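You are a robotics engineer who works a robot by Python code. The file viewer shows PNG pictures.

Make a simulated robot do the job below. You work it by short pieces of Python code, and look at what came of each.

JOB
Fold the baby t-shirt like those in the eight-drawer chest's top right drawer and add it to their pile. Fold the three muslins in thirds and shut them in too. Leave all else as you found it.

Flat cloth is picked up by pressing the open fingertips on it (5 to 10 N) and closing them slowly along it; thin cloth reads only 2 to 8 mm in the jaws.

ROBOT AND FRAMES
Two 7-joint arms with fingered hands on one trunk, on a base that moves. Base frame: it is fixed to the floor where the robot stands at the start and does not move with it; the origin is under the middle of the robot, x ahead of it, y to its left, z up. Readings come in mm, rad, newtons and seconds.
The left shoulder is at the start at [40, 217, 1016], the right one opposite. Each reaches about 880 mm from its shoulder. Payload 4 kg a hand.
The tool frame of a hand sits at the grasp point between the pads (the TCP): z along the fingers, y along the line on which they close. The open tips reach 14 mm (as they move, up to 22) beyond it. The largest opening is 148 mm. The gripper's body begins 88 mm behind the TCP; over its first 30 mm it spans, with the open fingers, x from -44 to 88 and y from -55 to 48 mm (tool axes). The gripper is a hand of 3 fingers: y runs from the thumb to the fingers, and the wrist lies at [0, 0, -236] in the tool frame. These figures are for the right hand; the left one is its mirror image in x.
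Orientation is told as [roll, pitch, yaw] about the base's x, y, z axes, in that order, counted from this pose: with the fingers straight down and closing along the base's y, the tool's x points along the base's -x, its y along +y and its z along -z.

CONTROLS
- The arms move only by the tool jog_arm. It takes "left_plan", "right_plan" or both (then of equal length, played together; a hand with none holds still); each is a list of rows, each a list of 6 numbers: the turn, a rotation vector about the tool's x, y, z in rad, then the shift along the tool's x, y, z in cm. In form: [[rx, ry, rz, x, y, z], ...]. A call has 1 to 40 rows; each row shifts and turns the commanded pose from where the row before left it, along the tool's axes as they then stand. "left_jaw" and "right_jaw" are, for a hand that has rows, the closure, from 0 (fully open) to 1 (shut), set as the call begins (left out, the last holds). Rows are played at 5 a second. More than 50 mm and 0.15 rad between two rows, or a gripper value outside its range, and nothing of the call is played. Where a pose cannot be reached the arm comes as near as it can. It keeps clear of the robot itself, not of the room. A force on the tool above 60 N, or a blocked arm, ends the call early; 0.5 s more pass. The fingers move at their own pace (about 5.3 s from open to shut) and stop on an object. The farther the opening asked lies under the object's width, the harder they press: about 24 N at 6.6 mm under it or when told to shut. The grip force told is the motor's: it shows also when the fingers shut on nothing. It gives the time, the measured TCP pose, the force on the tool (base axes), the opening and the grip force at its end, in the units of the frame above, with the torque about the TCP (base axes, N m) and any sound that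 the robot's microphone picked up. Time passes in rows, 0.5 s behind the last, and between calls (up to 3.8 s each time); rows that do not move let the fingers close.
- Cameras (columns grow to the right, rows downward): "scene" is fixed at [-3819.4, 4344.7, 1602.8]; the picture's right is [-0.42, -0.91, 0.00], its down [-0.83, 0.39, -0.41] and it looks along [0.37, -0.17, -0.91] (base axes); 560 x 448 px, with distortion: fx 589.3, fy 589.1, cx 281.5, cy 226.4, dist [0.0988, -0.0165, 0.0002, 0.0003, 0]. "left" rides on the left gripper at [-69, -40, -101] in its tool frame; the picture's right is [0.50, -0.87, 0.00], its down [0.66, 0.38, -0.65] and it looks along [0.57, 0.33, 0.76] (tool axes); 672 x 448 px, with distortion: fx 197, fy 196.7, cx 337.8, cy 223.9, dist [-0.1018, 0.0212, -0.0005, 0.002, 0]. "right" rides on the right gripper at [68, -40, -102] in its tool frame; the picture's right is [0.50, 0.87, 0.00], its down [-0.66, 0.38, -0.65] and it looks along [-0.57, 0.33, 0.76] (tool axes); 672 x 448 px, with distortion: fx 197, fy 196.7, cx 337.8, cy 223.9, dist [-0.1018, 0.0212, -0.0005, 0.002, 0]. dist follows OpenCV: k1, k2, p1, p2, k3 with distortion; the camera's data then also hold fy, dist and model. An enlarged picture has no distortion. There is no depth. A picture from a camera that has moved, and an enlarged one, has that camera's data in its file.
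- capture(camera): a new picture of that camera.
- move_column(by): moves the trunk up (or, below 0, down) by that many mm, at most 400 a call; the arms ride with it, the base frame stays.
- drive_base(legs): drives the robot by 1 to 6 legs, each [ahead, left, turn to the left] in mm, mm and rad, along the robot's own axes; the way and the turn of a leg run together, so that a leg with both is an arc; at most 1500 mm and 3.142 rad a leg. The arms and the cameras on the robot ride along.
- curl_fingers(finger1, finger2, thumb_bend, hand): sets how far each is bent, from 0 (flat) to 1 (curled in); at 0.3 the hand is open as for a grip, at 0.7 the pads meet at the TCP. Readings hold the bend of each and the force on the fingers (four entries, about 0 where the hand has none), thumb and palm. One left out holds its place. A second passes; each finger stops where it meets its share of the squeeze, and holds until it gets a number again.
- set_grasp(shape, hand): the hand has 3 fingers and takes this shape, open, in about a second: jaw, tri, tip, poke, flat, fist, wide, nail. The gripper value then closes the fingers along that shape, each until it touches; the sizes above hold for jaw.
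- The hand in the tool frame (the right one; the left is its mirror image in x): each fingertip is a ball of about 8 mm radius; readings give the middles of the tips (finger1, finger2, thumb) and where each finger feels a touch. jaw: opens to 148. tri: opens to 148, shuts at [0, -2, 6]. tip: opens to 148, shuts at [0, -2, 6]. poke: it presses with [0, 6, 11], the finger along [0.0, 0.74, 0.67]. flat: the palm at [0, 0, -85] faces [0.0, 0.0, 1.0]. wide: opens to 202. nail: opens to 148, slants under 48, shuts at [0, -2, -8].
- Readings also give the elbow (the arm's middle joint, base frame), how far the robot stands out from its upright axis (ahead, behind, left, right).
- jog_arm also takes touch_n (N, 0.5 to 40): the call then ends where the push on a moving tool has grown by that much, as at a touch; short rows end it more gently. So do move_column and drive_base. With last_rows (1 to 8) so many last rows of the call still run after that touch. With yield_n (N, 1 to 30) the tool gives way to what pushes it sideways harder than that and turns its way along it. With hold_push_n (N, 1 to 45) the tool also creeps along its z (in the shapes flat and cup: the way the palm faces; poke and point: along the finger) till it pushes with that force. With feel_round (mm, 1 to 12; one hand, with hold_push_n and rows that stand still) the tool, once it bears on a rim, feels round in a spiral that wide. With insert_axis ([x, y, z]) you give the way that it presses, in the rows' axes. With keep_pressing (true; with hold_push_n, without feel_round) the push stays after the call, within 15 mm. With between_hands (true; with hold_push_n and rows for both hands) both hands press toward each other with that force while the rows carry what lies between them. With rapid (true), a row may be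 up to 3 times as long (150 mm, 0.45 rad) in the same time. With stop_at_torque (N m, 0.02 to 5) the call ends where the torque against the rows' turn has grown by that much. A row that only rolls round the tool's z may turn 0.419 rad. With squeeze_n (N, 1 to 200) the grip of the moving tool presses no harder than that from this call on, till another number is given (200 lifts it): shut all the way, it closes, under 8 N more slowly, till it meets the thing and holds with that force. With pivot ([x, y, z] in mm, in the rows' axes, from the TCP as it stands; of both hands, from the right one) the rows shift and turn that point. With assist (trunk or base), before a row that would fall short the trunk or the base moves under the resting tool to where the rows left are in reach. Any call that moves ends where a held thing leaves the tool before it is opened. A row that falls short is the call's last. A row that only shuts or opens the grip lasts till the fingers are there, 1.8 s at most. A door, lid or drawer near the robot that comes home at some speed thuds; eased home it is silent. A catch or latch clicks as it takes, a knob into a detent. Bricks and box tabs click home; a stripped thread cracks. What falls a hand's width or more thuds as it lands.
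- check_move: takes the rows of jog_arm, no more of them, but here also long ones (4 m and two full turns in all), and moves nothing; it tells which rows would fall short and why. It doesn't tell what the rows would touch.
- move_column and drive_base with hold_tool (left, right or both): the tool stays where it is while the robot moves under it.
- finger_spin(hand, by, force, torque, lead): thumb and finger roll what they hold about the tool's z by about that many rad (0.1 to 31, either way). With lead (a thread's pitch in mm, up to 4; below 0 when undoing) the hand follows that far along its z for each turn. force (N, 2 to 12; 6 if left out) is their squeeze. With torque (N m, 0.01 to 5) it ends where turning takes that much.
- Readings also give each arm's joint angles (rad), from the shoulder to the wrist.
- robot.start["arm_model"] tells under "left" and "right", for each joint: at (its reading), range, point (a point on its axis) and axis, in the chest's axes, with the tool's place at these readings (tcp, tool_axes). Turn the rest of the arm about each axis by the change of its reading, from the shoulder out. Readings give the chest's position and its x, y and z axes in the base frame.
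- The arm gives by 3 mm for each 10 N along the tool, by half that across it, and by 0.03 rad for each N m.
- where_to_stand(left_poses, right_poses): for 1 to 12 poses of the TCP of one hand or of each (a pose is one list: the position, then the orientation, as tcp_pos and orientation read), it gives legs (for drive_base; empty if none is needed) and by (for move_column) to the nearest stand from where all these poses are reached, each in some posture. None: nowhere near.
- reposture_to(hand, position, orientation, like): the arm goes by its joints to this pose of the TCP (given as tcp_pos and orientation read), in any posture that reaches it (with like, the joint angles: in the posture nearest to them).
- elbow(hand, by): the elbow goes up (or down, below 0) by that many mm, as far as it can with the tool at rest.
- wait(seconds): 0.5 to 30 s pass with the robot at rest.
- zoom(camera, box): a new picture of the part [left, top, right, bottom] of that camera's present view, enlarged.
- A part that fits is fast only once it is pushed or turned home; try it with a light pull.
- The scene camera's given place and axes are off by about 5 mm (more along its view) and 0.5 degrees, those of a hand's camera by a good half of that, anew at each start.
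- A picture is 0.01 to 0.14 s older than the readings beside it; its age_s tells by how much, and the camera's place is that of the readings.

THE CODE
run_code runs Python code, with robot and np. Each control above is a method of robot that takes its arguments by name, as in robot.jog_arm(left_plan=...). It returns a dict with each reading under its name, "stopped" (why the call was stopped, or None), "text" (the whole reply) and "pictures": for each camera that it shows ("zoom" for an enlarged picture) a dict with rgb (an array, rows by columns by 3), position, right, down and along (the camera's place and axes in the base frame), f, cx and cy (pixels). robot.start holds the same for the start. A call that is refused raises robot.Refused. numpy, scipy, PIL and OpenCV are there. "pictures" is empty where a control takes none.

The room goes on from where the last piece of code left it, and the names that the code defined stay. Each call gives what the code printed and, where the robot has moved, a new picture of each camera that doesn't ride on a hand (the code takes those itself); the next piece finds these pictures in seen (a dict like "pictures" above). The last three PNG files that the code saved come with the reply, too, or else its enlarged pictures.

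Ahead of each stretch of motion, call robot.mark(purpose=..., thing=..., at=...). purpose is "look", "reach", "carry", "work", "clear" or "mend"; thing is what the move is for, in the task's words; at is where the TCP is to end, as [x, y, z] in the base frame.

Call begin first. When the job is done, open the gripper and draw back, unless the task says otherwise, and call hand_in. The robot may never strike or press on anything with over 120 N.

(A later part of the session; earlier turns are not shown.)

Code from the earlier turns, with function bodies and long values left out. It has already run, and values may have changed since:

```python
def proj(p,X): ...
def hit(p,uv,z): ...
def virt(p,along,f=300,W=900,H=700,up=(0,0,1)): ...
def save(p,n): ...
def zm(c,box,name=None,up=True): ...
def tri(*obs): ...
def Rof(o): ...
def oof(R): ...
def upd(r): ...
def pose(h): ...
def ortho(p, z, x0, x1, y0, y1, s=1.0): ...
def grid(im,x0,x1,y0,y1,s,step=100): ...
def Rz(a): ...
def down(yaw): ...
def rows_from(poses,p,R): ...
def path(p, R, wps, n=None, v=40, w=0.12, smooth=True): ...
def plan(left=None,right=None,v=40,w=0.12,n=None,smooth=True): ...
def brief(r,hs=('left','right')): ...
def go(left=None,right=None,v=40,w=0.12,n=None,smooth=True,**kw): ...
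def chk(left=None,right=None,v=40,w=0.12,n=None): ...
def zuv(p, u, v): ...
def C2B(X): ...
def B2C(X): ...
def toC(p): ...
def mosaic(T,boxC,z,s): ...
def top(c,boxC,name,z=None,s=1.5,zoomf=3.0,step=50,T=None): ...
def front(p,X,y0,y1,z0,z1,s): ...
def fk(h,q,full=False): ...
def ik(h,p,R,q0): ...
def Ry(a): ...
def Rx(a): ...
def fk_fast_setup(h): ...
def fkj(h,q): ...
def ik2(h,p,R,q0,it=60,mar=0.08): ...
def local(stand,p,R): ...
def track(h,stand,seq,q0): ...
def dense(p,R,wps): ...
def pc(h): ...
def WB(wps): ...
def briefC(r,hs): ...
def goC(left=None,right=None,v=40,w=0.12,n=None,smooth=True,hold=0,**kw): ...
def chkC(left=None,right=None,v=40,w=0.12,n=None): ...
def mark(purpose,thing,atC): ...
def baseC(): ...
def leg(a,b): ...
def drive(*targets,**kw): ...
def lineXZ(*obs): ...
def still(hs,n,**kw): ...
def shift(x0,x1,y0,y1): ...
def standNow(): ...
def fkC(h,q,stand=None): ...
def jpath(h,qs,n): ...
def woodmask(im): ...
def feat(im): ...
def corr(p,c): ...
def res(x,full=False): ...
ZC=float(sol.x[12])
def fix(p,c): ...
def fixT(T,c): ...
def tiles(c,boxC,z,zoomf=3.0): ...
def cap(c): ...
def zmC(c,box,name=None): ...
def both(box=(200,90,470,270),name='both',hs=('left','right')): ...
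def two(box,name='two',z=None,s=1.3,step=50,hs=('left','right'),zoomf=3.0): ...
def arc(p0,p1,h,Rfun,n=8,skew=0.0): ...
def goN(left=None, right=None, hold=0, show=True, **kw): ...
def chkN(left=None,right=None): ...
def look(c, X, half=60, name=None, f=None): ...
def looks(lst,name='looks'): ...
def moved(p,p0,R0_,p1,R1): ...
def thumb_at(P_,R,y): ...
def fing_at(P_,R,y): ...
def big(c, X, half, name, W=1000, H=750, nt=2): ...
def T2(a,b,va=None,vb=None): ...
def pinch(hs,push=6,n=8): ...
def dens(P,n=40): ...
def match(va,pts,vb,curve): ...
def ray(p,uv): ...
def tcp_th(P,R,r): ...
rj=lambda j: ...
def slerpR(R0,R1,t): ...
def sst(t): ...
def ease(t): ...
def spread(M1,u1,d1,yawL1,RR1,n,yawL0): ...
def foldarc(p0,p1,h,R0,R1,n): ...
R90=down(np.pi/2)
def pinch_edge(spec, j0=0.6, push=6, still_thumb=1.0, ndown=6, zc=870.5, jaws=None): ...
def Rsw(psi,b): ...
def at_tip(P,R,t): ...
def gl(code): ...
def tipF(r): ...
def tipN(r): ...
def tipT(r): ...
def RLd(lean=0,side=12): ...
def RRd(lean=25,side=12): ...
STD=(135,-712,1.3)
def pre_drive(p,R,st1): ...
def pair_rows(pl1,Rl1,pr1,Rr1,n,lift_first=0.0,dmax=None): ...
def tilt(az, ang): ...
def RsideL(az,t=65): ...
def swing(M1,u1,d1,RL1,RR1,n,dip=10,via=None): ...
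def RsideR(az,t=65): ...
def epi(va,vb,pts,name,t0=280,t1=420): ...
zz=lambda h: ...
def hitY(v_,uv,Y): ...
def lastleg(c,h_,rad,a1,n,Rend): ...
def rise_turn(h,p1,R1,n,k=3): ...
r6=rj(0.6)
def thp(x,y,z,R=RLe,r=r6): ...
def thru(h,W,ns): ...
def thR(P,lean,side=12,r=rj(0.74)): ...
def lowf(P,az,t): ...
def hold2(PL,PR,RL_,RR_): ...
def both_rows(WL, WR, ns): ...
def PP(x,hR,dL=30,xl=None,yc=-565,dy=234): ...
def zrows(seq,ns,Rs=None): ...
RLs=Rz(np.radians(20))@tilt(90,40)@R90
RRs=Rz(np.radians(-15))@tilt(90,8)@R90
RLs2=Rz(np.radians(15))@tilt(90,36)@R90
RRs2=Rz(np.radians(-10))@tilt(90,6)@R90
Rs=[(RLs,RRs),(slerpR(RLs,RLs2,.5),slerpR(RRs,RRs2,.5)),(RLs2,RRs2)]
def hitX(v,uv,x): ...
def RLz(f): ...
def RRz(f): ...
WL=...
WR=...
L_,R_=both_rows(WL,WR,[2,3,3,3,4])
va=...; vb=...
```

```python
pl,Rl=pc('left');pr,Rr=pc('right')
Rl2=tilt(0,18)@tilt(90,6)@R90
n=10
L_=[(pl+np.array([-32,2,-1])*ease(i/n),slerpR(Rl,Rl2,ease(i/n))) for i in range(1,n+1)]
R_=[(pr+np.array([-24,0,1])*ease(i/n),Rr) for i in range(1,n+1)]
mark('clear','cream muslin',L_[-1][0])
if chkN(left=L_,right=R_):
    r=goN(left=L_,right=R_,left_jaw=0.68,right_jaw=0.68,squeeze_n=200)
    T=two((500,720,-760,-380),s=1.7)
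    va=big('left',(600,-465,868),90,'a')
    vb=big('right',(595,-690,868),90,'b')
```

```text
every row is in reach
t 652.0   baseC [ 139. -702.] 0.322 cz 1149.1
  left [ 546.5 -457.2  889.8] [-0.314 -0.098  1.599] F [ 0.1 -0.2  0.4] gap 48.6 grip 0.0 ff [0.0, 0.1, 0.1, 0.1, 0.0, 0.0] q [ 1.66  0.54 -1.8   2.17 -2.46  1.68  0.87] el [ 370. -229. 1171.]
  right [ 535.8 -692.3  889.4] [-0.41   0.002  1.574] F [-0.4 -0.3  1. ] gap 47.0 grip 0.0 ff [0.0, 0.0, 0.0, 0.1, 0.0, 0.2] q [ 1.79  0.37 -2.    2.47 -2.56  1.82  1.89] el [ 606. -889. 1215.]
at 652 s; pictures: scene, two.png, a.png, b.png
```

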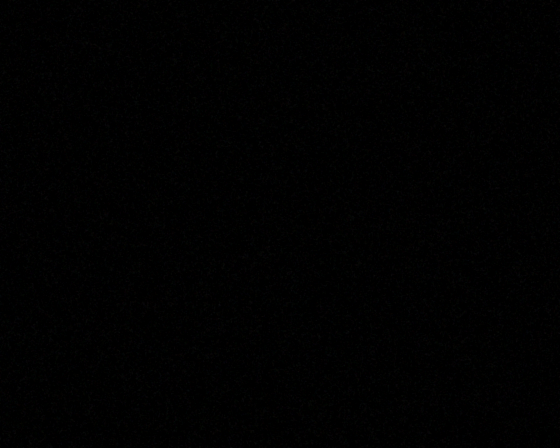

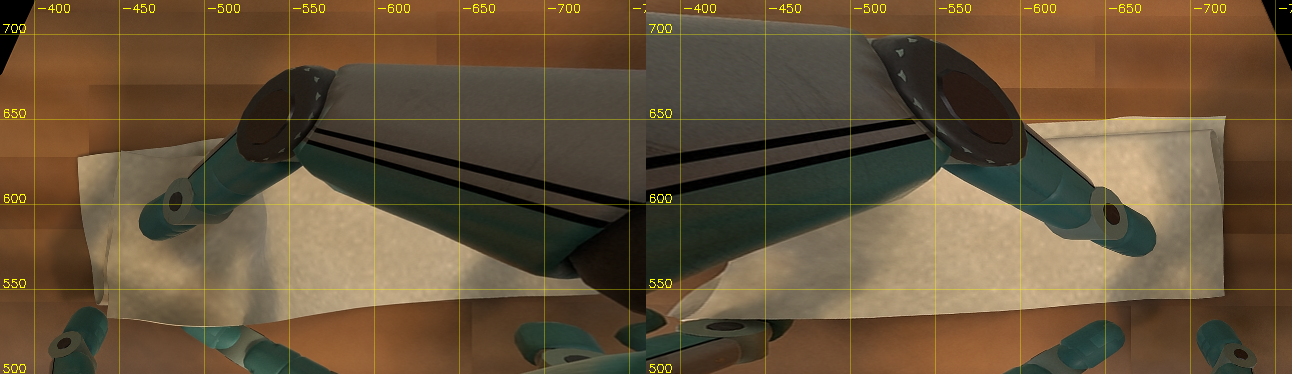

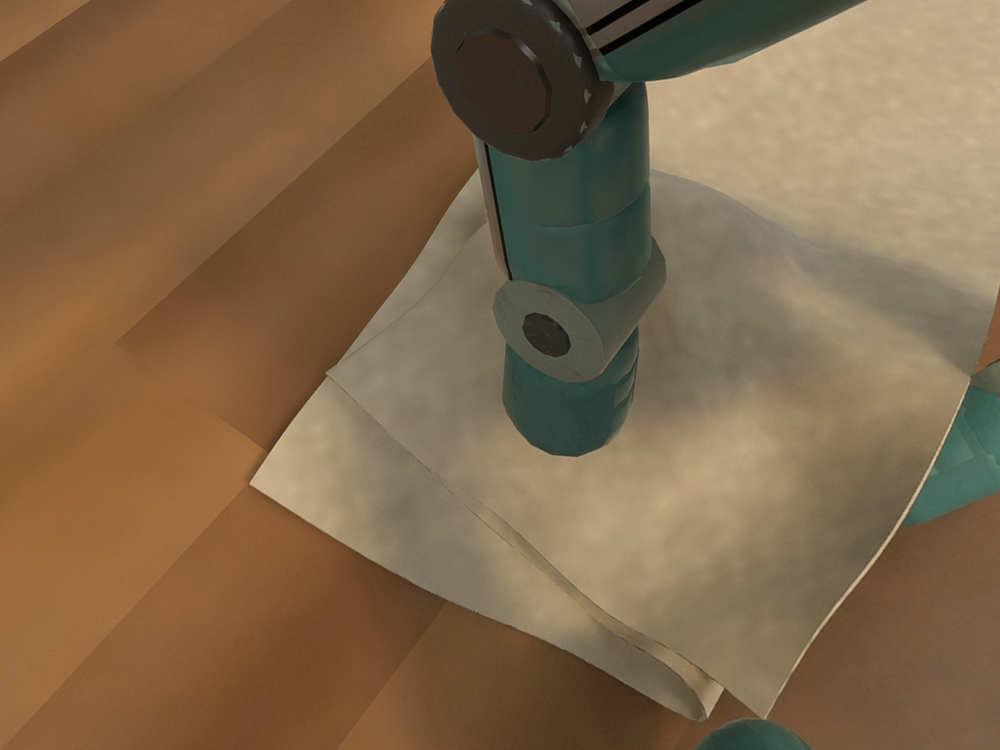

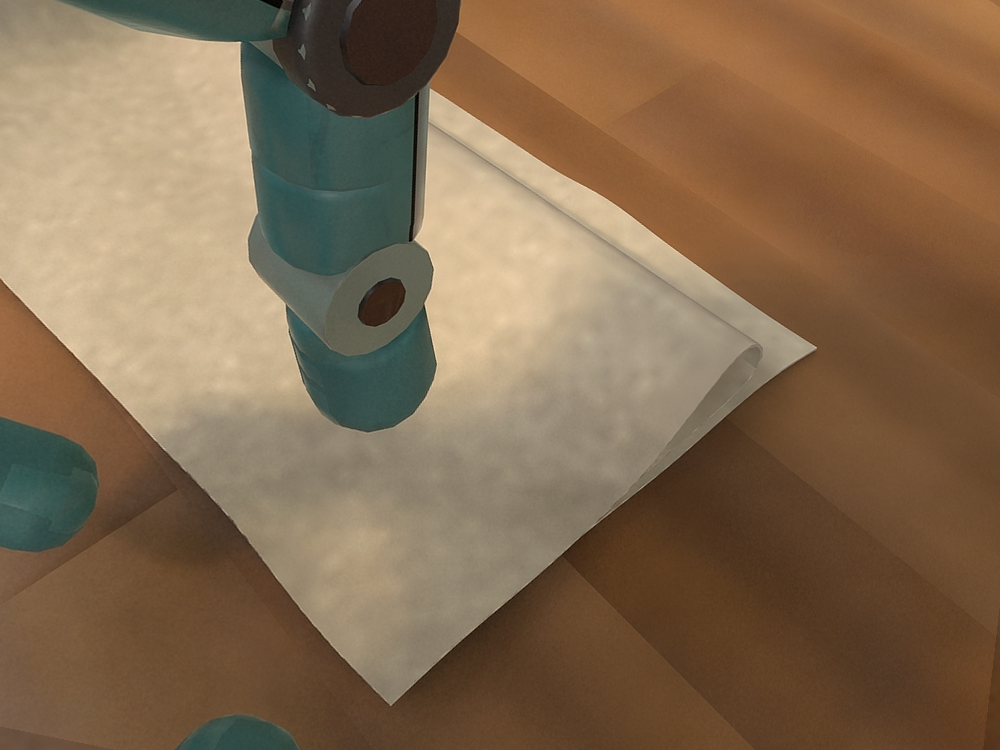

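```python
RLe=down(np.radians(3));RRe=down(np.radians(182))
pl,Rl=pc('left');pr,Rr=pc('right')
Lw=[(pl+[-15,0,2],Rl),((535,-452,915),slerpR(Rl,RLe,0.18)),((584,-442,922),RLe)]
Rw=[(pr+[-4,0,8],Rr),((545,-698,915),slerpR(Rr,RRe,0.18)),((597,-712,922),RRe)]
L_=thru('left',Lw,[3,3,11]);R_=thru('right',Rw,[3,3,11])
mark('reach','cream muslin',(584,-442,871))
if chkN(left=L_,right=R_):
    r=goN(left=L_,right=R_,left_jaw=0.6,right_jaw=0.6)
    T=two((500,700,-760,-390),s=1.7)
    va=big('left',(585,-475,864),90,'a')
    vb=big('right',(595,-680,864),90,'b')
```

```text
every row is in reach
t 656.5   baseC [ 139. -702.] 0.322 cz 1148.5
  left [ 584.4 -442.   921.9] [-0.002  0.     0.052] F [ 0.4  0.3 -0.1] gap 59.8 grip 0.0 ff [0.0, 0.0, 0.1, 0.0, 0.0, 0.0] q [ 1.84  0.44 -1.93  1.71 -1.82  1.54 -1.1 ] el [ 383. -255. 1229.]
  right [ 597.8 -712.5  922.2] [ 0.000e+00  3.000e-03 -3.112e+00] F [-0.3  0.2  0.3] gap 58.9 grip 0.1 ff [0.0, 0.0, 0.0, 0.0, 0.0, 0.1] q [ 2.02  0.57 -2.14  2.06 -1.74  1.33 -0.32] el [ 583. -969. 1274.]
at 657 s; pictures: scene, two.png, a.png, b.png
```

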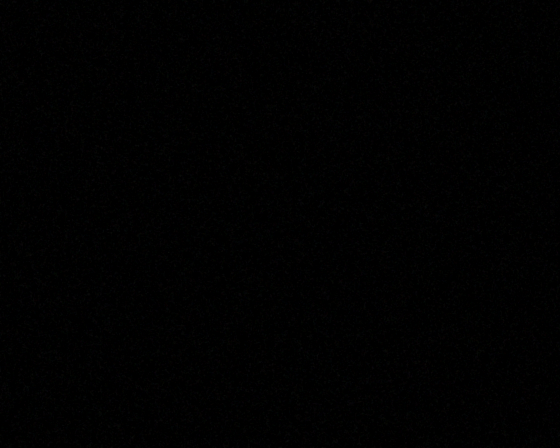

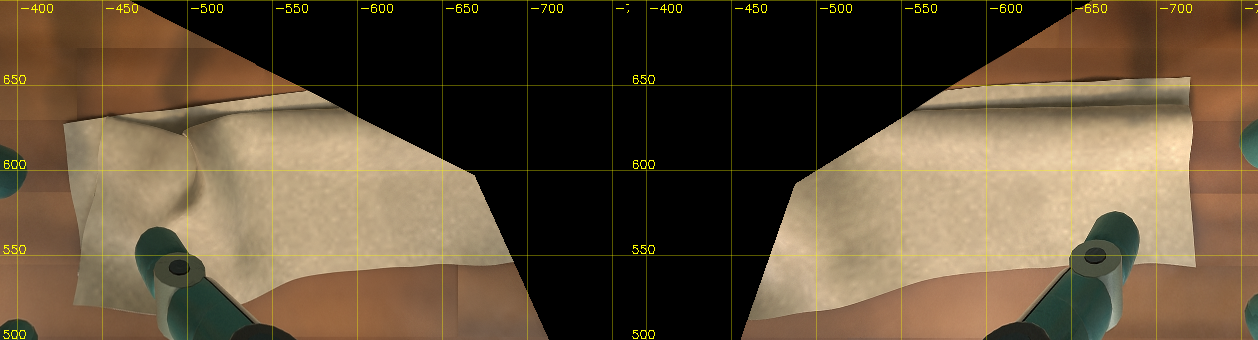

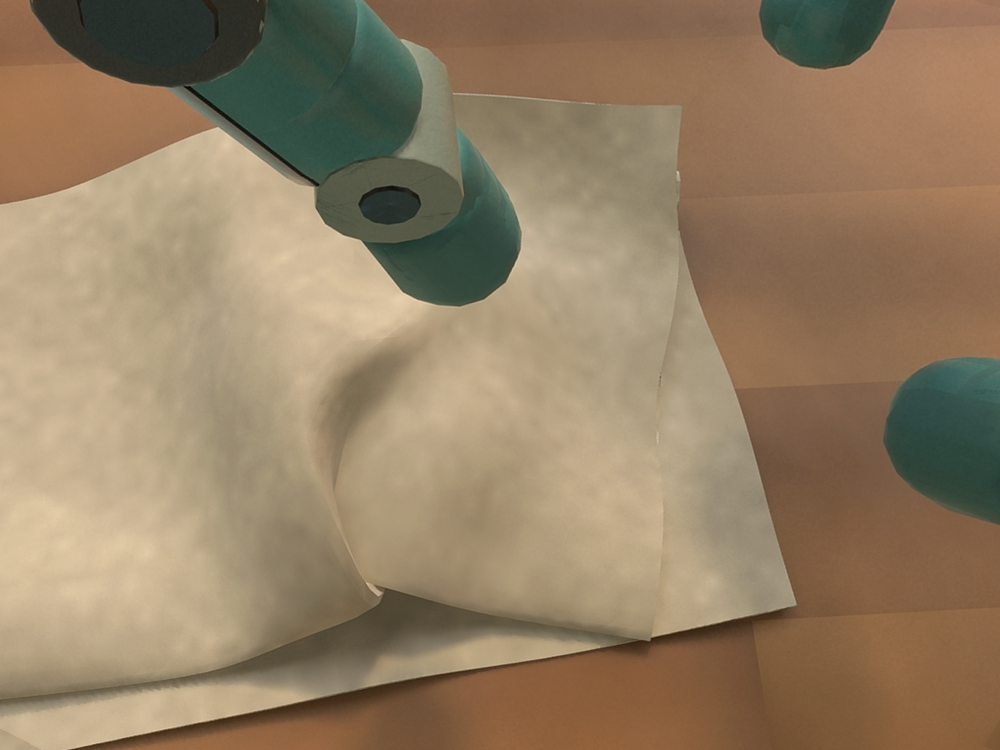

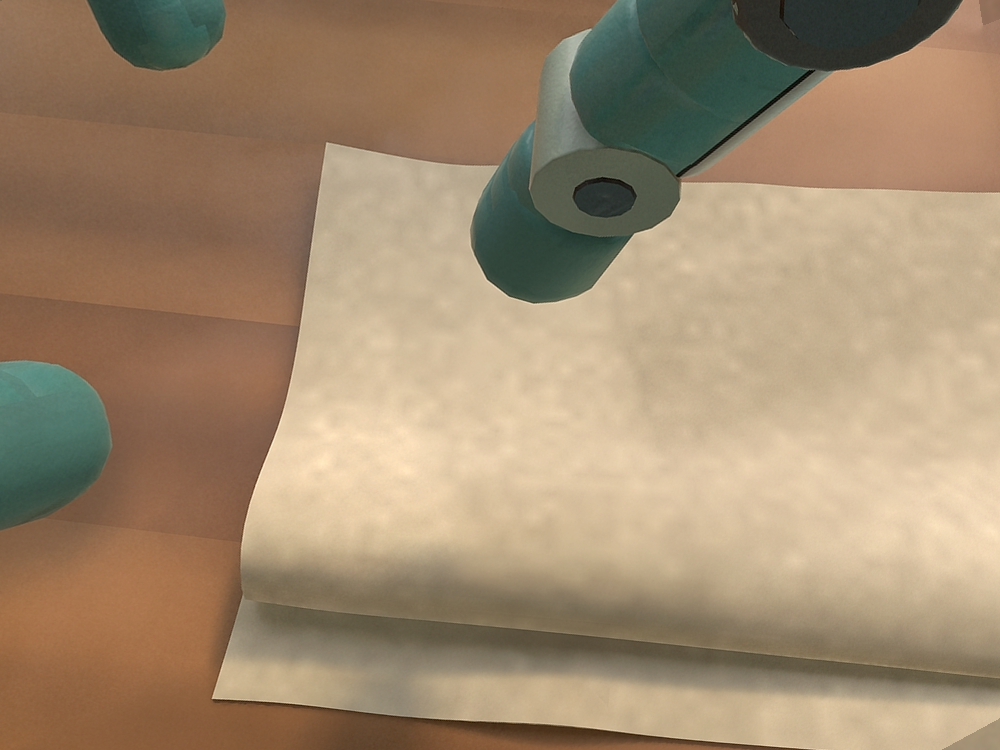

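```python
def thp(x,y,z,R=RLe,r=r6):
    p=tcp_th((x,y,0),R,r);p[2]=z;return p
pts=[(596,-475,915),(608,-471,902),(613,-470,889),(614,-470,880),(614,-468,877.5),(615,-462,877),(616,-455,877),(617,-449,877),(617,-446,877.5),(617,-446,884),(613,-450,897),(602,-462,908),(590,-473,912)]
mark('work','cream muslin pleat',thp(617,-446,877.5))
r=goN(left=[(thp(*q),RLe) for q in pts])
T=two((500,700,-760,-390),s=1.7)
va=big('left',(585,-475,864),90,'a')
```

```text
t 659.7   baseC [ 139. -702.] 0.322 cz 1148.5
  left [ 587.9 -436.2  911.4] [-0.002 -0.002  0.054] F [ 0.5  0.4 -0.2] gap 59.8 grip 0.1 ff [0.0, 0.1, 0.1, 0.0, 0.0, 0.0] q [ 1.82  0.45 -1.94  1.7  -1.83  1.53 -1.11] el [ 384. -253. 1222.]
at 660 s; pictures: scene, two.png, a.png
```

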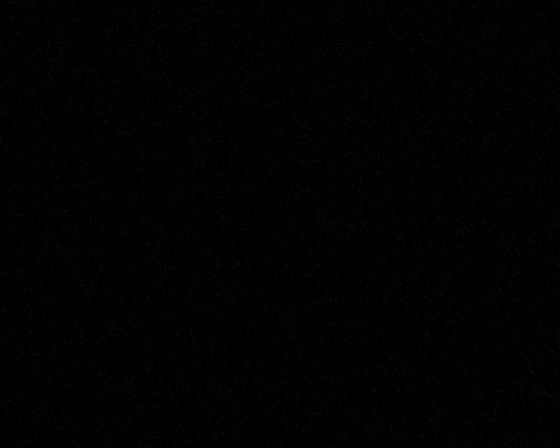

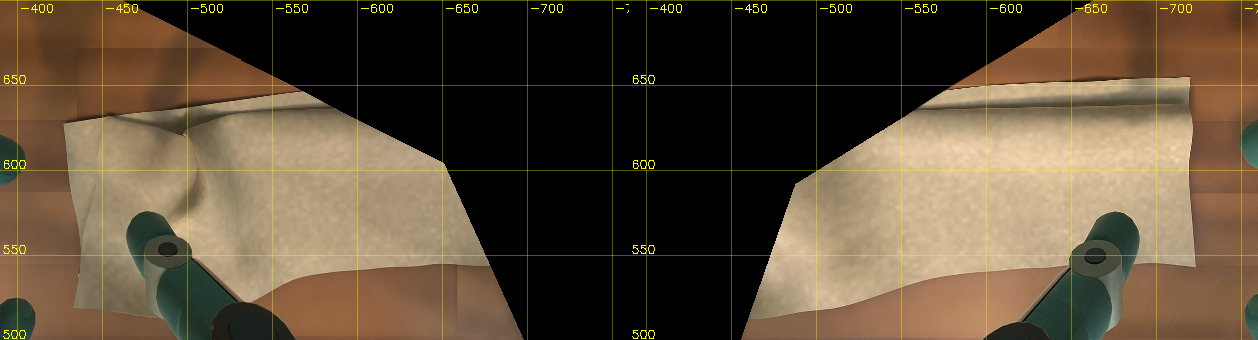

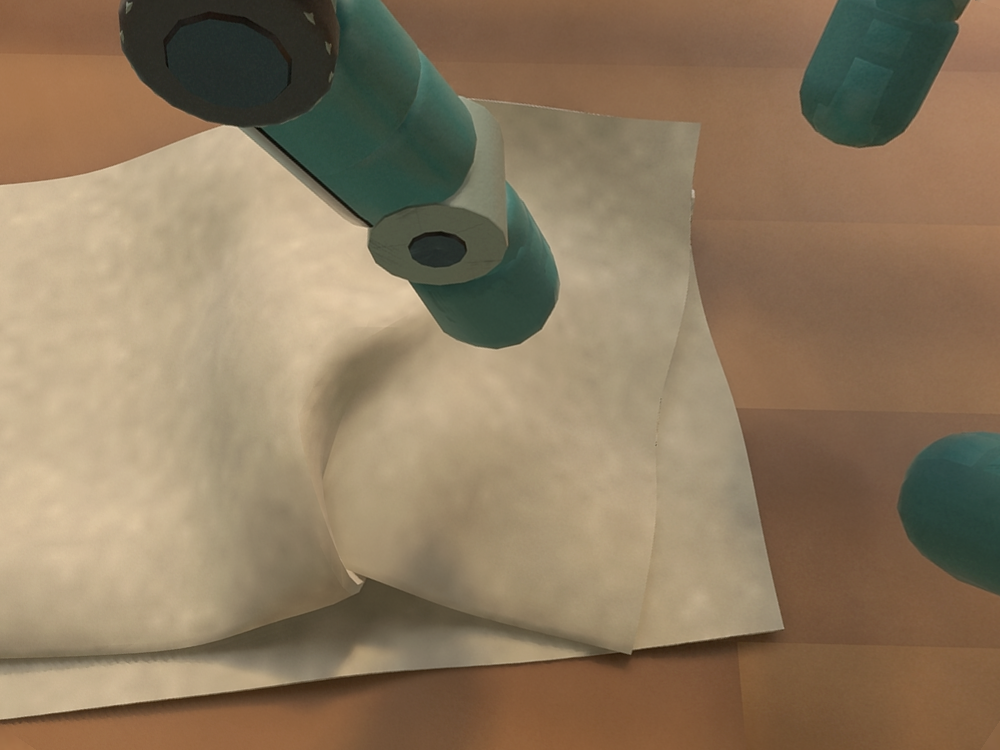

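```python
Lw=[(thp(606,-470,895),RLe),(thp(611,-469,873.5),RLe)]
Rw=[(thp(596,-675,897,RRe),RRe),(thp(596,-675,873,RRe),RRe)]
mark('work','cream muslin pleat',thp(613,-446,872))
goN(left=thru('left',Lw,[2,4]),right=thru('right',Rw,[2,4]))
pl,Rl=pc('left');pr,Rr=pc('right')
n=7
L_=[(pl,Rl)]*2+[(pl+np.array([2,24,0])*ease(i/n),Rl) for i in range(1,n+1)]
r=goN(left=L_,right=[(pr,Rr)]*len(L_),hold_push_n=2.5)
va=big('left',(590,-475,864),90,'a')
T=two((500,700,-760,-390),s=1.7)
```

```text
t 661.9   baseC [ 139. -702.] 0.322 cz 1148.5
  left [ 608.6 -432.6  873.2] [-0.002  0.     0.054] F [ 0.3  0.4 -0.1] gap 59.8 grip 0.2 ff [0.1, 0.0, 0.1, 0.1, 0.0, 0.1] q [ 1.74  0.41 -1.96  1.59 -1.85  1.48 -1.14] el [ 397. -264. 1195.]
  right [ 597.3 -712.3  873.2] [ 0.000e+00  3.000e-03 -3.103e+00] F [0.4 0.5 1.2] gap 58.9 grip 0.0 ff [0.1, 0.0, 0.0, 0.0, 0.0, 0.0] q [ 1.92  0.55 -2.18  2.05 -1.84  1.26 -0.25] el [ 595. -961. 1242.]
t 664.2   baseC [ 139. -702.] 0.322 cz 1148.5
  left [ 610.4 -408.5  871.1] [-0.005  0.     0.054] F [ 0.4 -0.6  1.7] gap 58.9 grip 0.0 ff [0.0, 0.1, 0.0, 0.0, 0.1, 0.1] q [ 1.74  0.45 -1.97  1.56 -1.84  1.47 -1.21] el [ 389. -253. 1194.]
  right [ 597.1 -712.3  871.1] [ 0.000e+00  3.000e-03 -3.103e+00] F [0.6 0.3 1.3] gap 58.9 grip 0.1 ff [0.0, 0.1, 0.0, 0.1, 0.0, 0.0] q [ 1.91  0.55 -2.18  2.05 -1.85  1.26 -0.25] el [ 595. -961. 1241.]
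at 664 s; pictures: scene, a.png, two.png
```

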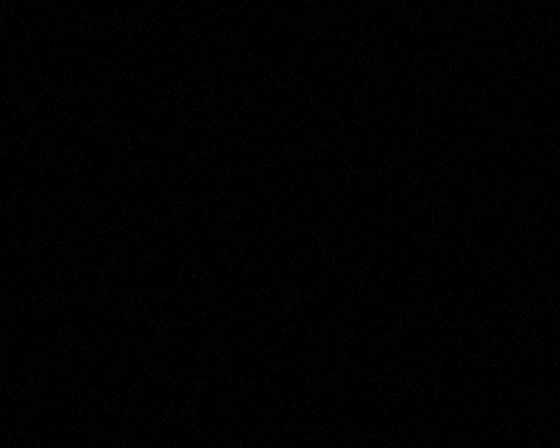

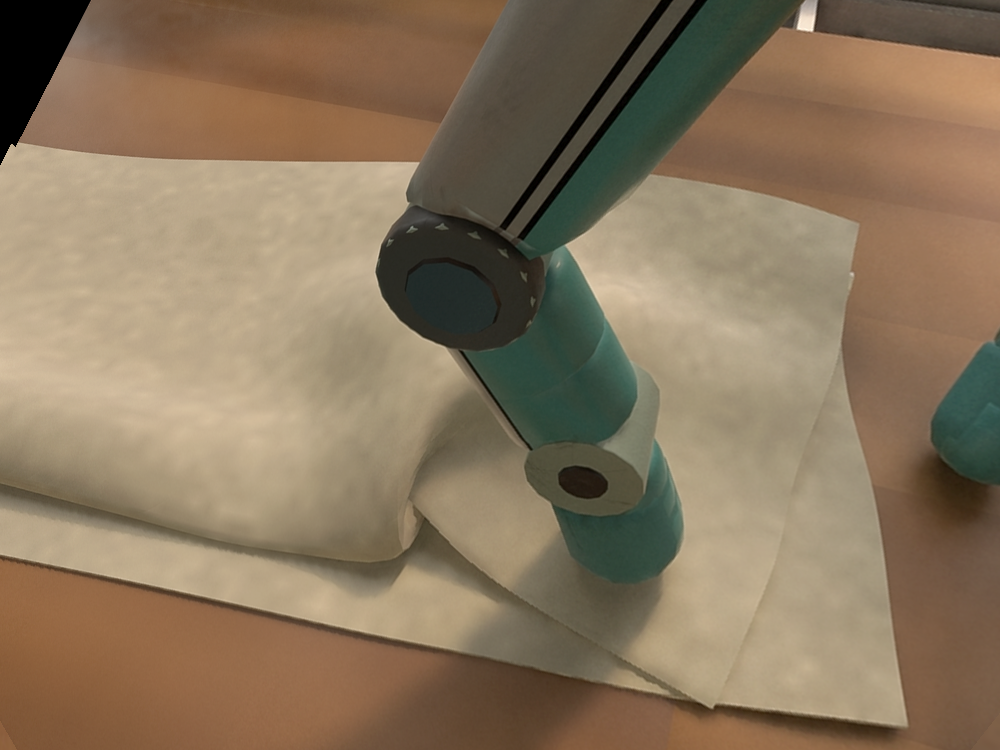

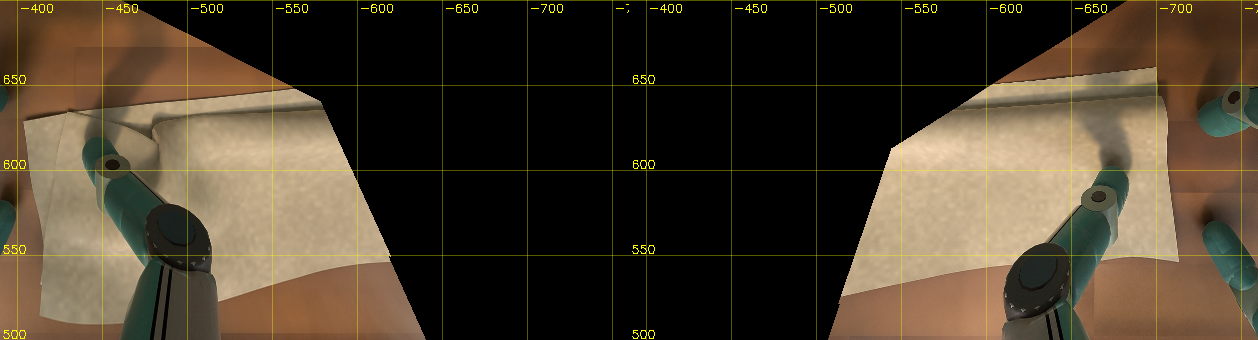

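```python
RRe=down(np.radians(186))
mark('reach','cream muslin',(601,-668,871))
goN(right=thru('right',[(thp(596,-674,884,RRe),RRe),(thp(597,-664,887,RRe),RRe)],[2,2]),show=False)
r=pinch_edge({'right':((597,-661),RRe)},ndown=3,zc=871.5)
both(box=(140,40,540,320))
```

```text
t 666.4   baseC [ 139. -702.] 0.322 cz 1148.5
  right [ 600.3 -698.2  871.6] [ 0.     0.    -3.039] F [-0.2 -0.3  0.3] gap 58.9 grip 0.1 ff [0.0, 0.0, 0.0, 0.0, 0.0, 0.0] q [ 1.9   0.52 -2.16  2.01 -1.83  1.26 -0.32] el [ 597. -947. 1240.]
t 667.6   baseC [ 139. -702.] 0.322 cz 1148.5
  right [ 600.5 -697.6  870.2] [-0.005  0.004 -3.037] F [-1.3 -1.1  6. ] gap 59.5 grip 0.1 ff [0.9, 0.1, 0.1, 0.0, 0.0, 0.1] q [ 1.9   0.52 -2.16  2.01 -1.83  1.25 -0.32] el [ 598. -948. 1239.]
  >> left_mean force: [0.33, 0.41, 1.09]
  >> right_mean force: [-0.51, -1.04, 5.07]
  >> right_touch: [[30.6, 21.1, 14.6], -, -]
t 670.5   baseC [ 139. -702.] 0.322 cz 1148.5
  right [ 597.7 -669.6  871.5] [ 0.    -0.004 -3.039] F [-0.1  0.   5.6] gap 2.2 grip 23.7 ff [0.1, 0.0, 0.0, 0.1, 0.0, 0.0] q [ 1.88  0.44 -2.13  1.95 -1.8   1.27 -0.31] el [ 601. -920. 1237.]
at 671 s; pictures: scene, both.png
```

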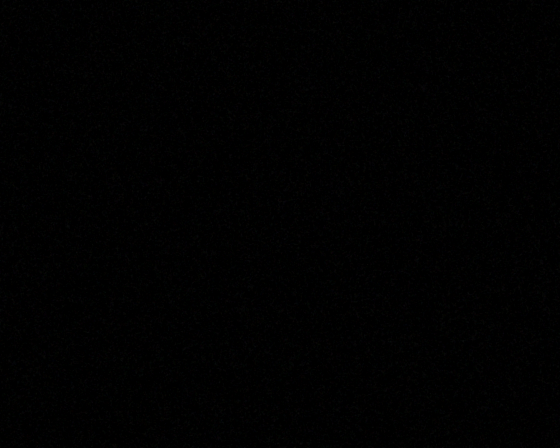

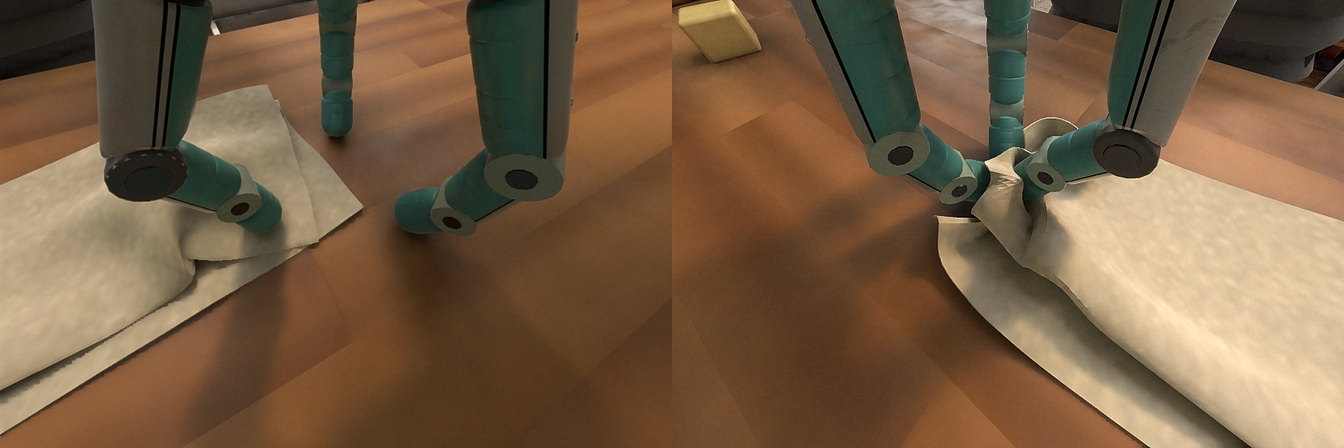

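```python
pl,Rl=pc('left');n=6
mark('work','cream muslin pleat',pl+[0,22,0])
r=goN(left=[(pl+np.array([0,22,0])*ease(i/n),Rl) for i in range(1,n+1)],hold_push_n=2.0)
va=big('left',(590,-455,864),90,'a')
T=two((500,700,-740,-370),s=1.7)
```

```text
t 672.4   baseC [ 139. -702.] 0.322 cz 1148.5
  left [ 610.1 -386.3  870.7] [-0.004 -0.002  0.052] F [ 0.8 -0.9  2.1] gap 60.5 grip 0.1 ff [0.1, 0.0, 0.0, 0.0, 0.0, 0.0] q [ 1.74  0.48 -1.98  1.54 -1.83  1.47 -1.26] el [ 381. -243. 1193.]
at 672 s; pictures: scene, a.png, two.png
```

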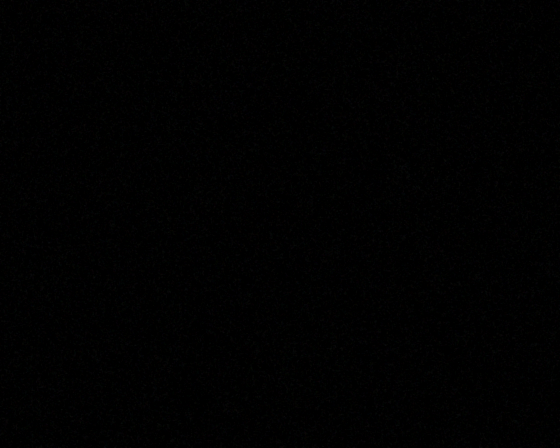

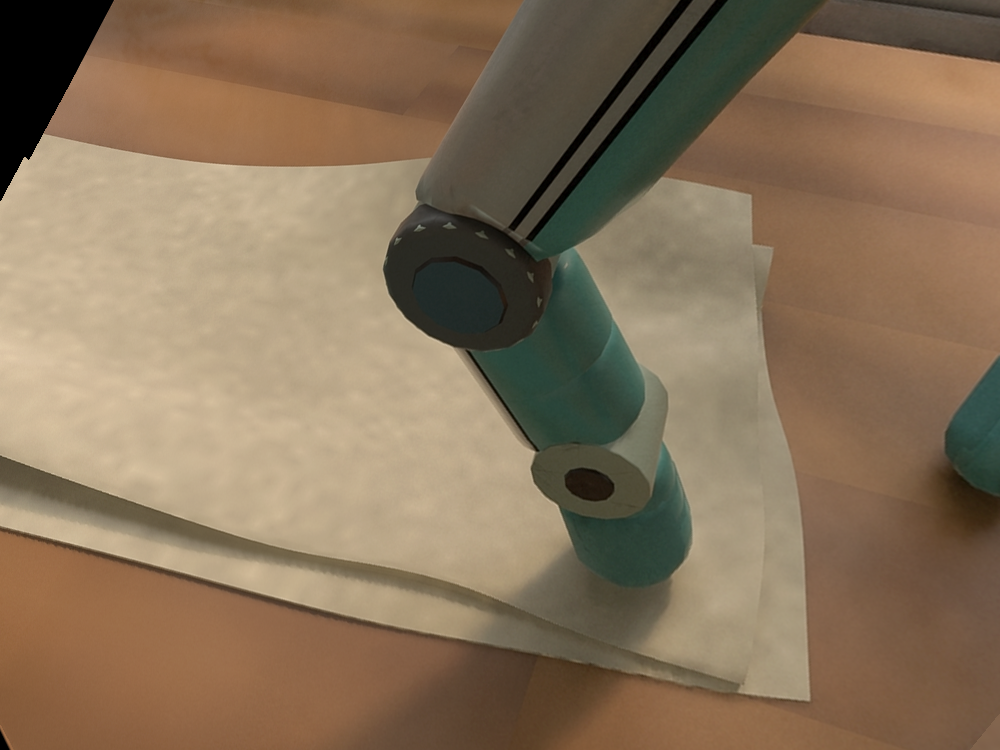

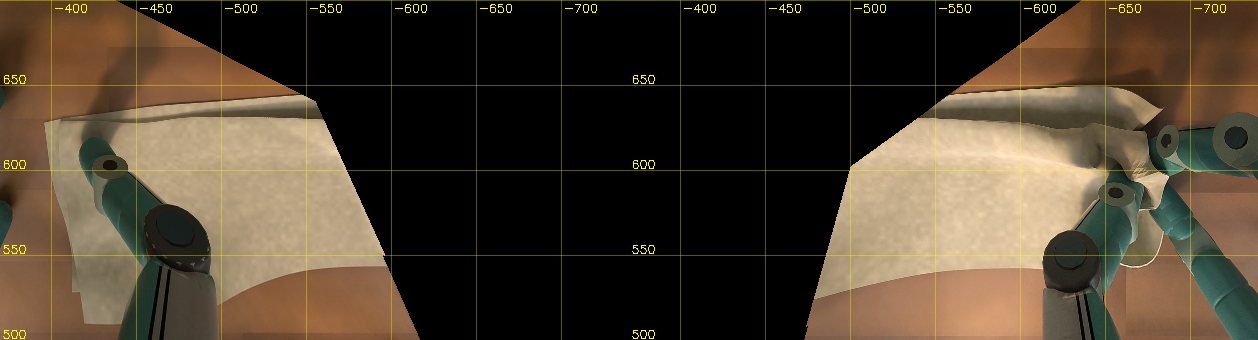

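```python
RLe=down(np.radians(5))
mark('reach','cream muslin',(582,-444,871))
goN(left=thru('left',[(thp(612,-424,886,RLe),RLe),(thp(592,-444,892,RLe),RLe)],[2,3]),show=False)
r=pinch_edge({'left':((583,-452),RLe)},ndown=4,zc=871.5)
pl,Rl=pc('left');pr,Rr=pc('right');print(np.linalg.norm(pl-pr))
both(box=(140,40,540,320))
```

```text
t 675.0   baseC [ 139. -702.] 0.322 cz 1148.5
  left [ 580.  -415.3  871.2] [-0.    -0.003  0.084] F [ 0.1  0.2 -0.1] gap 60.8 grip 0.1 ff [0.0, 0.0, 0.1, 0.1, 0.0, 0.1] q [ 1.75  0.49 -1.97  1.71 -1.88  1.47 -1.06] el [ 378. -239. 1197.]
t 676.0   baseC [ 139. -702.] 0.322 cz 1148.6
  left [ 580. -416.  870.] [-0.007 -0.005  0.084] F [-0.7  0.3  9. ] gap 60.2 grip 0.1 ff [0.4, 2.6, 0.1, 0.1, 0.0, 0.1] q [ 1.74  0.5  -1.97  1.71 -1.88  1.46 -1.06] el [ 377. -239. 1195.]
  >> left_mean force: [-0.42, 0.33, 4.8]
  >> left_touch: [[-31.5, 21.7, 15.4], [30.5, 19.8, 15.2], -]
  >> right_mean force: [0.31, -0.19, 5.63]
t 679.0   baseC [ 139. -702.] 0.322 cz 1148.5
  left [ 583.6 -443.8  871.1] [ 0.005 -0.     0.082] F [0.2 1.1 5. ] gap 5.4 grip 23.9 ff [0.1, 0.1, 0.0, 0.0, 0.0, 0.0] q [ 1.74  0.43 -1.96  1.7  -1.89  1.48 -1.01] el [ 393. -257. 1196.]
226.18658227224714
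at 679 s; pictures: scene, both.png
```

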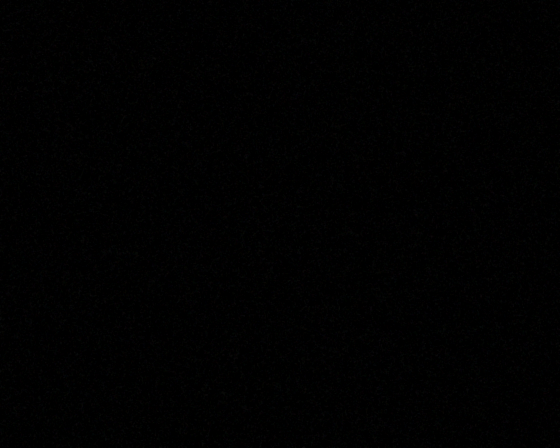

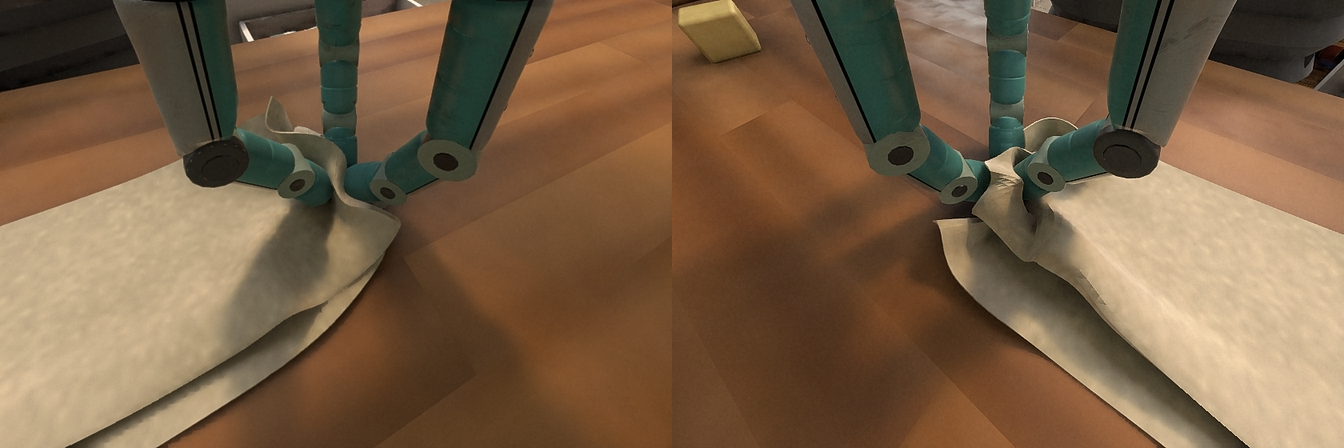

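```python
pl,Rl=pc('left');pr,Rr=pc('right')
mark('carry','cream muslin',(pl+pr)/2+[0,0,60])
n=7
r=goN(left=[(pl+[0,-1,62*ease(i/n)],Rl) for i in range(1,n+1)],right=[(pr+[0,1,62*ease(i/n)],Rr) for i in range(1,n+1)])
va=big('left',pc('left')[0]+[10,-30,-30],120,'a')
vb=big('right',pc('right')[0]+[10,30,-30],120,'b')
```

```text
t 681.0   baseC [ 139. -702.] 0.322 cz 1148.5
  left [ 583.5 -444.8  930.7] [0.005 0.003 0.082] F [ 0.7  0.3 -0.2] gap 5.4 grip 23.8 ff [0.0, 0.1, 0.0, 0.0, 0.0, 0.0] q [ 1.85  0.44 -1.92  1.71 -1.81  1.57 -1.07] el [ 385. -258. 1234.]
  right [ 597.7 -668.6  930.9] [ 0.    -0.005 -3.039] F [-0.2  0.1  0.7] gap 2.2 grip 24.3 ff [0.0, 0.0, 0.1, 0.0, 0.1, 0.0] q [ 1.99  0.46 -2.08  1.96 -1.7   1.37 -0.39] el [ 590. -929. 1274.]
at 681 s; pictures: scene, a.png, b.png
```

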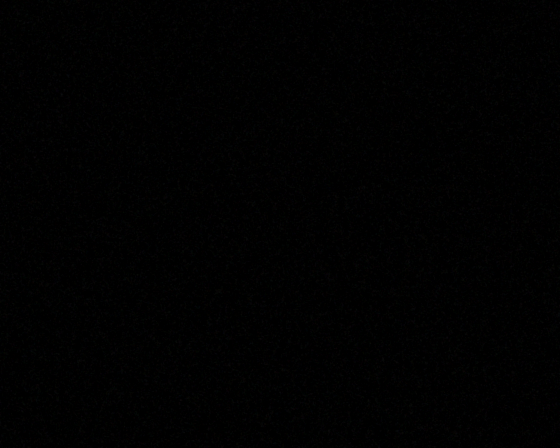

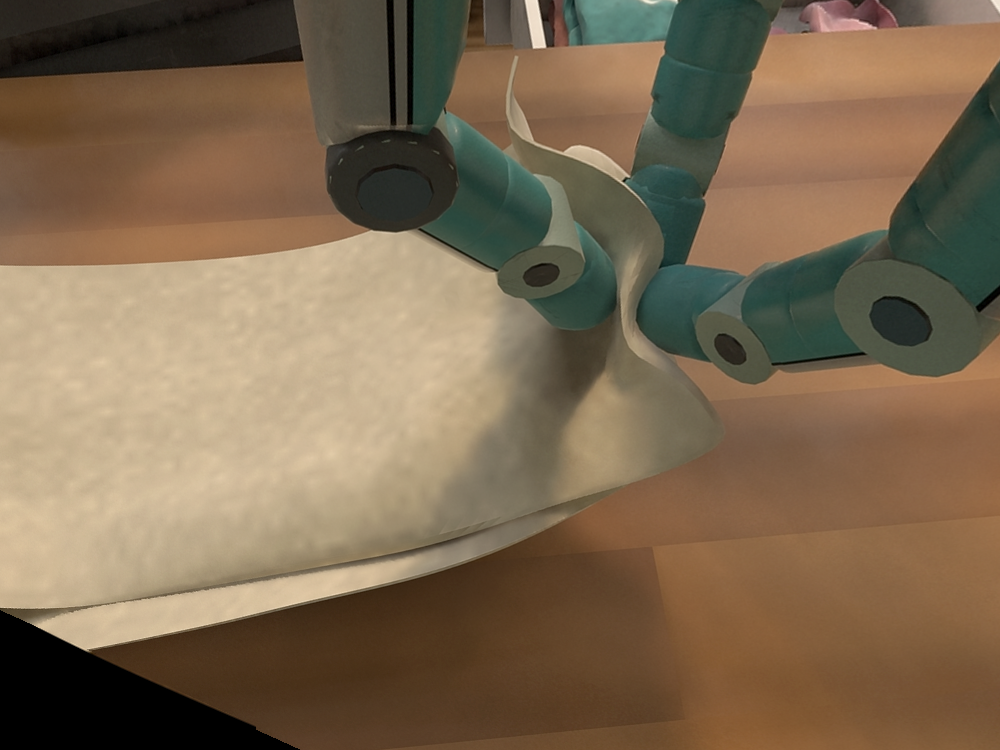

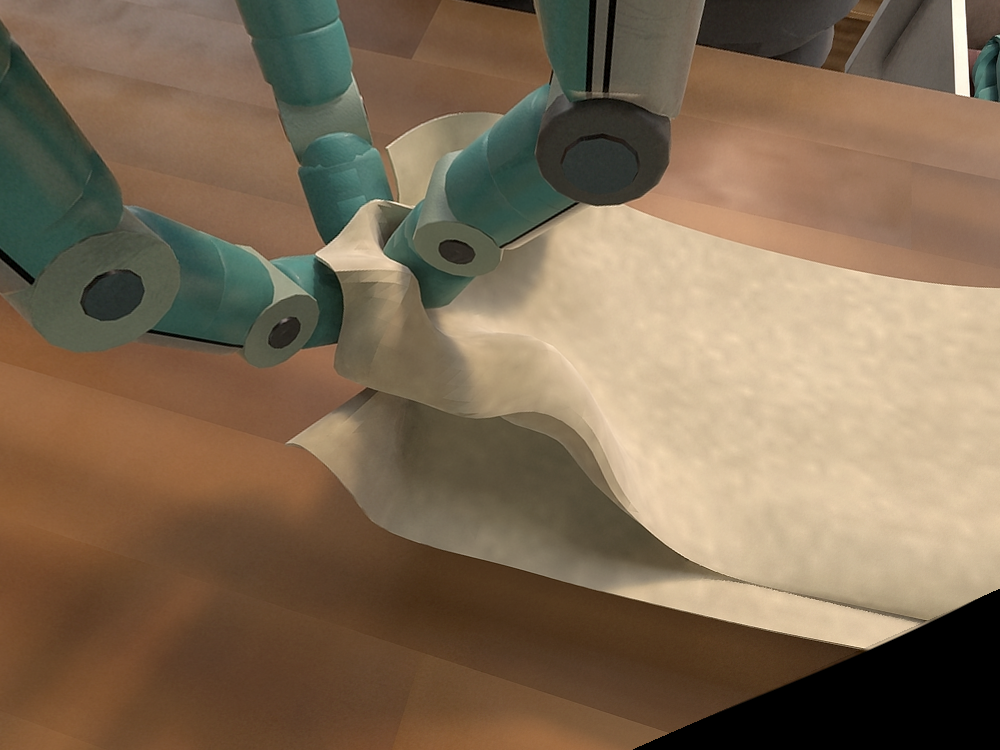

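```python
pl1,Rl1=pre_drive([162,-160,965],RLd(0,6),STD);pr1,Rr1=pre_drive([384,-160,965],RRd(8,6),STD)
al=pl1+Rl1[:,2]*6;ar=pr1+Rr1[:,2]*6
L_,R_=swing((al+ar)/2,al-ar,np.linalg.norm(al-ar),Rl1,Rr1,11,dip=2)
mark('carry','cream muslin',(272,-160,965))
if chkN(left=L_,right=R_):
    goN(left=L_,right=R_)
    r=drive(STD)
    both(box=(100,20,572,335))
    T=two((90,520,-300,-40),z=700,s=1.5)
```

```text
d0 224.3
every row is in reach
t 683.8   baseC [ 139. -702.] 0.322 cz 1148.5
  left [ 611.7 -415.7  964.5] [-0.002 -0.106  0.595] F [ 0.  -0.3  0. ] gap 5.1 grip 23.5 ff [0.1, 0.0, 0.0, 0.0, 0.0, 0.1] q [ 1.9   0.46 -1.9   1.66 -1.88  1.61 -0.62] el [ 375. -254. 1250.]
  right [ 735.7 -598.6  964.4] [ 0.147  0.103 -2.543] F [-0.7 -0.6  1. ] gap 2.2 grip 24.0 ff [0.0, 0.1, 0.0, 0.1, 0.0, 0.1] q [ 1.97  0.19 -2.14  1.34 -1.66  1.48 -1.27] el [ 583. -832. 1277.]
[[-10.61  -4.05   0.98]]
t 686.6   baseC [ 140. -712.] 1.311 cz 1148.5
  left [ 153.5 -160.3  964. ] [-0.003 -0.105  1.583] F [ 0.4 -0.1  0.4] gap 4.8 grip 23.9 ff [0.1, 0.1, 0.0, 0.0, 0.1, 0.0] q [ 1.9   0.46 -1.9   1.66 -1.88  1.61 -0.62] el [-111. -270. 1249.]
  right [ 374.4 -157.   964.2] [ 0.147  0.103 -1.553] F [-0.2 -0.5  0.8] gap 1.9 grip 24.0 ff [0.1, 0.0, 0.0, 0.1, 0.0, 0.0] q [ 1.97  0.19 -2.14  1.34 -1.66  1.48 -1.27] el [ 487. -413. 1277.]
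at 687 s; pictures: scene, both.png, two.png
```

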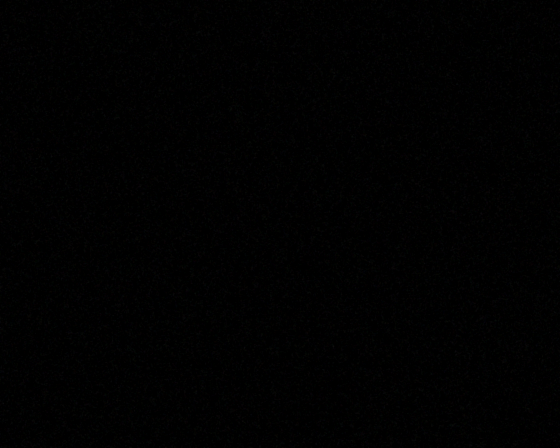

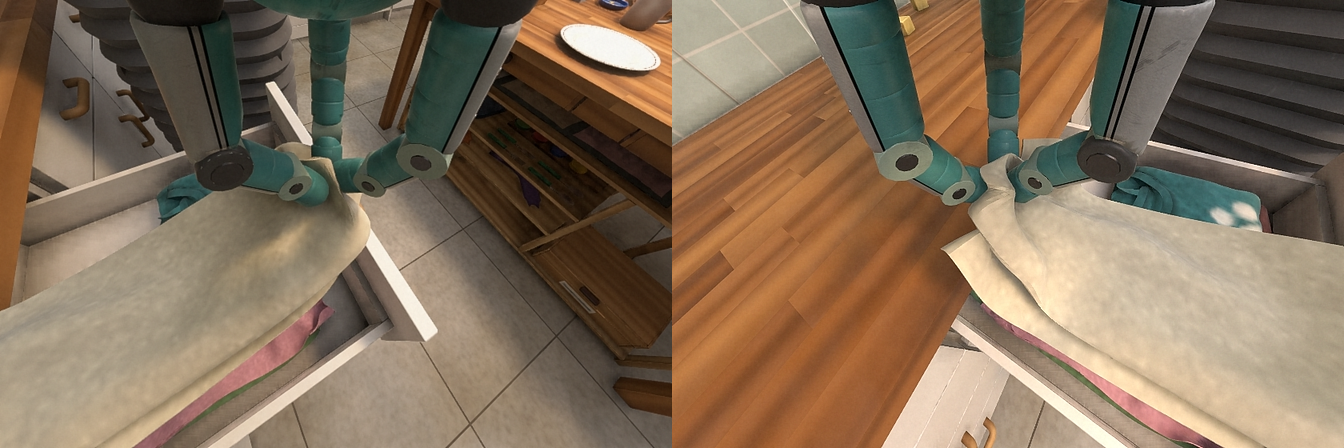

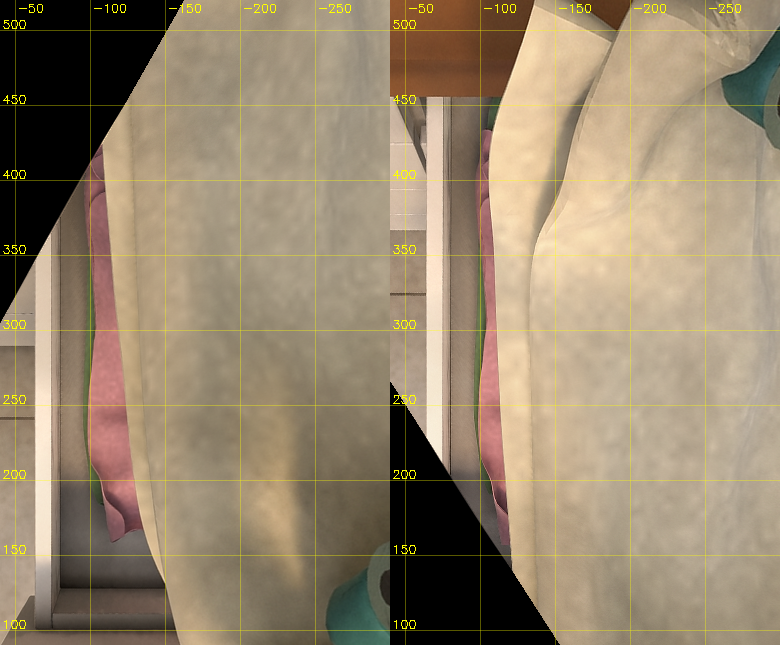

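```python
Lw=[((172,-146,860),RLd(0,9)),((177,-143,803),RLd(0,10)),((179,-153,763),RLd(0,11)),((181,-155,724),RLd(0,12))]
Rw=[((366,-146,860),RRd(15,9)),((366,-143,803),RRd(21,11)),((373,-153,763),RRd(27,12)),((401,-155,726),RRd(31,12))]
ns=[5,3,4,6]
L_=thru('left',Lw,ns);R_=thru('right',Rw,ns)
print([round(np.linalg.norm(a[0]-b[0])) for a,b in zip(L_,R_)])
print([round((np.array([411,p[1],820])-p)@R[:,1]) for p,R in R_])
mark('carry','cream muslin',(291,-155,725))
if chkN(left=L_,right=R_):
    r=goN(left=L_,right=R_)
    both(box=(100,20,572,335))
    T=two((110,500,-300,-50),z=705,s=2.0)
```

```text
[218, 213, 205, 198, 194, 192, 190, 189, 189, 190, 192, 194, 197, 203, 209, 214, 218, 220]
[14, 17, 22, 28, 33, 37, 43, 48, 52, 55, 57, 59, 60, 59, 58, 57, 56, 56]
left hand would fall short: row 12 (row 12: the arm would meet the other arm; short by 6.0 mm and 0.0 rad; another posture of the arm reaches the last pose; with assist the robot looks for a place from which the rows are in reach)
at 687 s; pictures: scene
```

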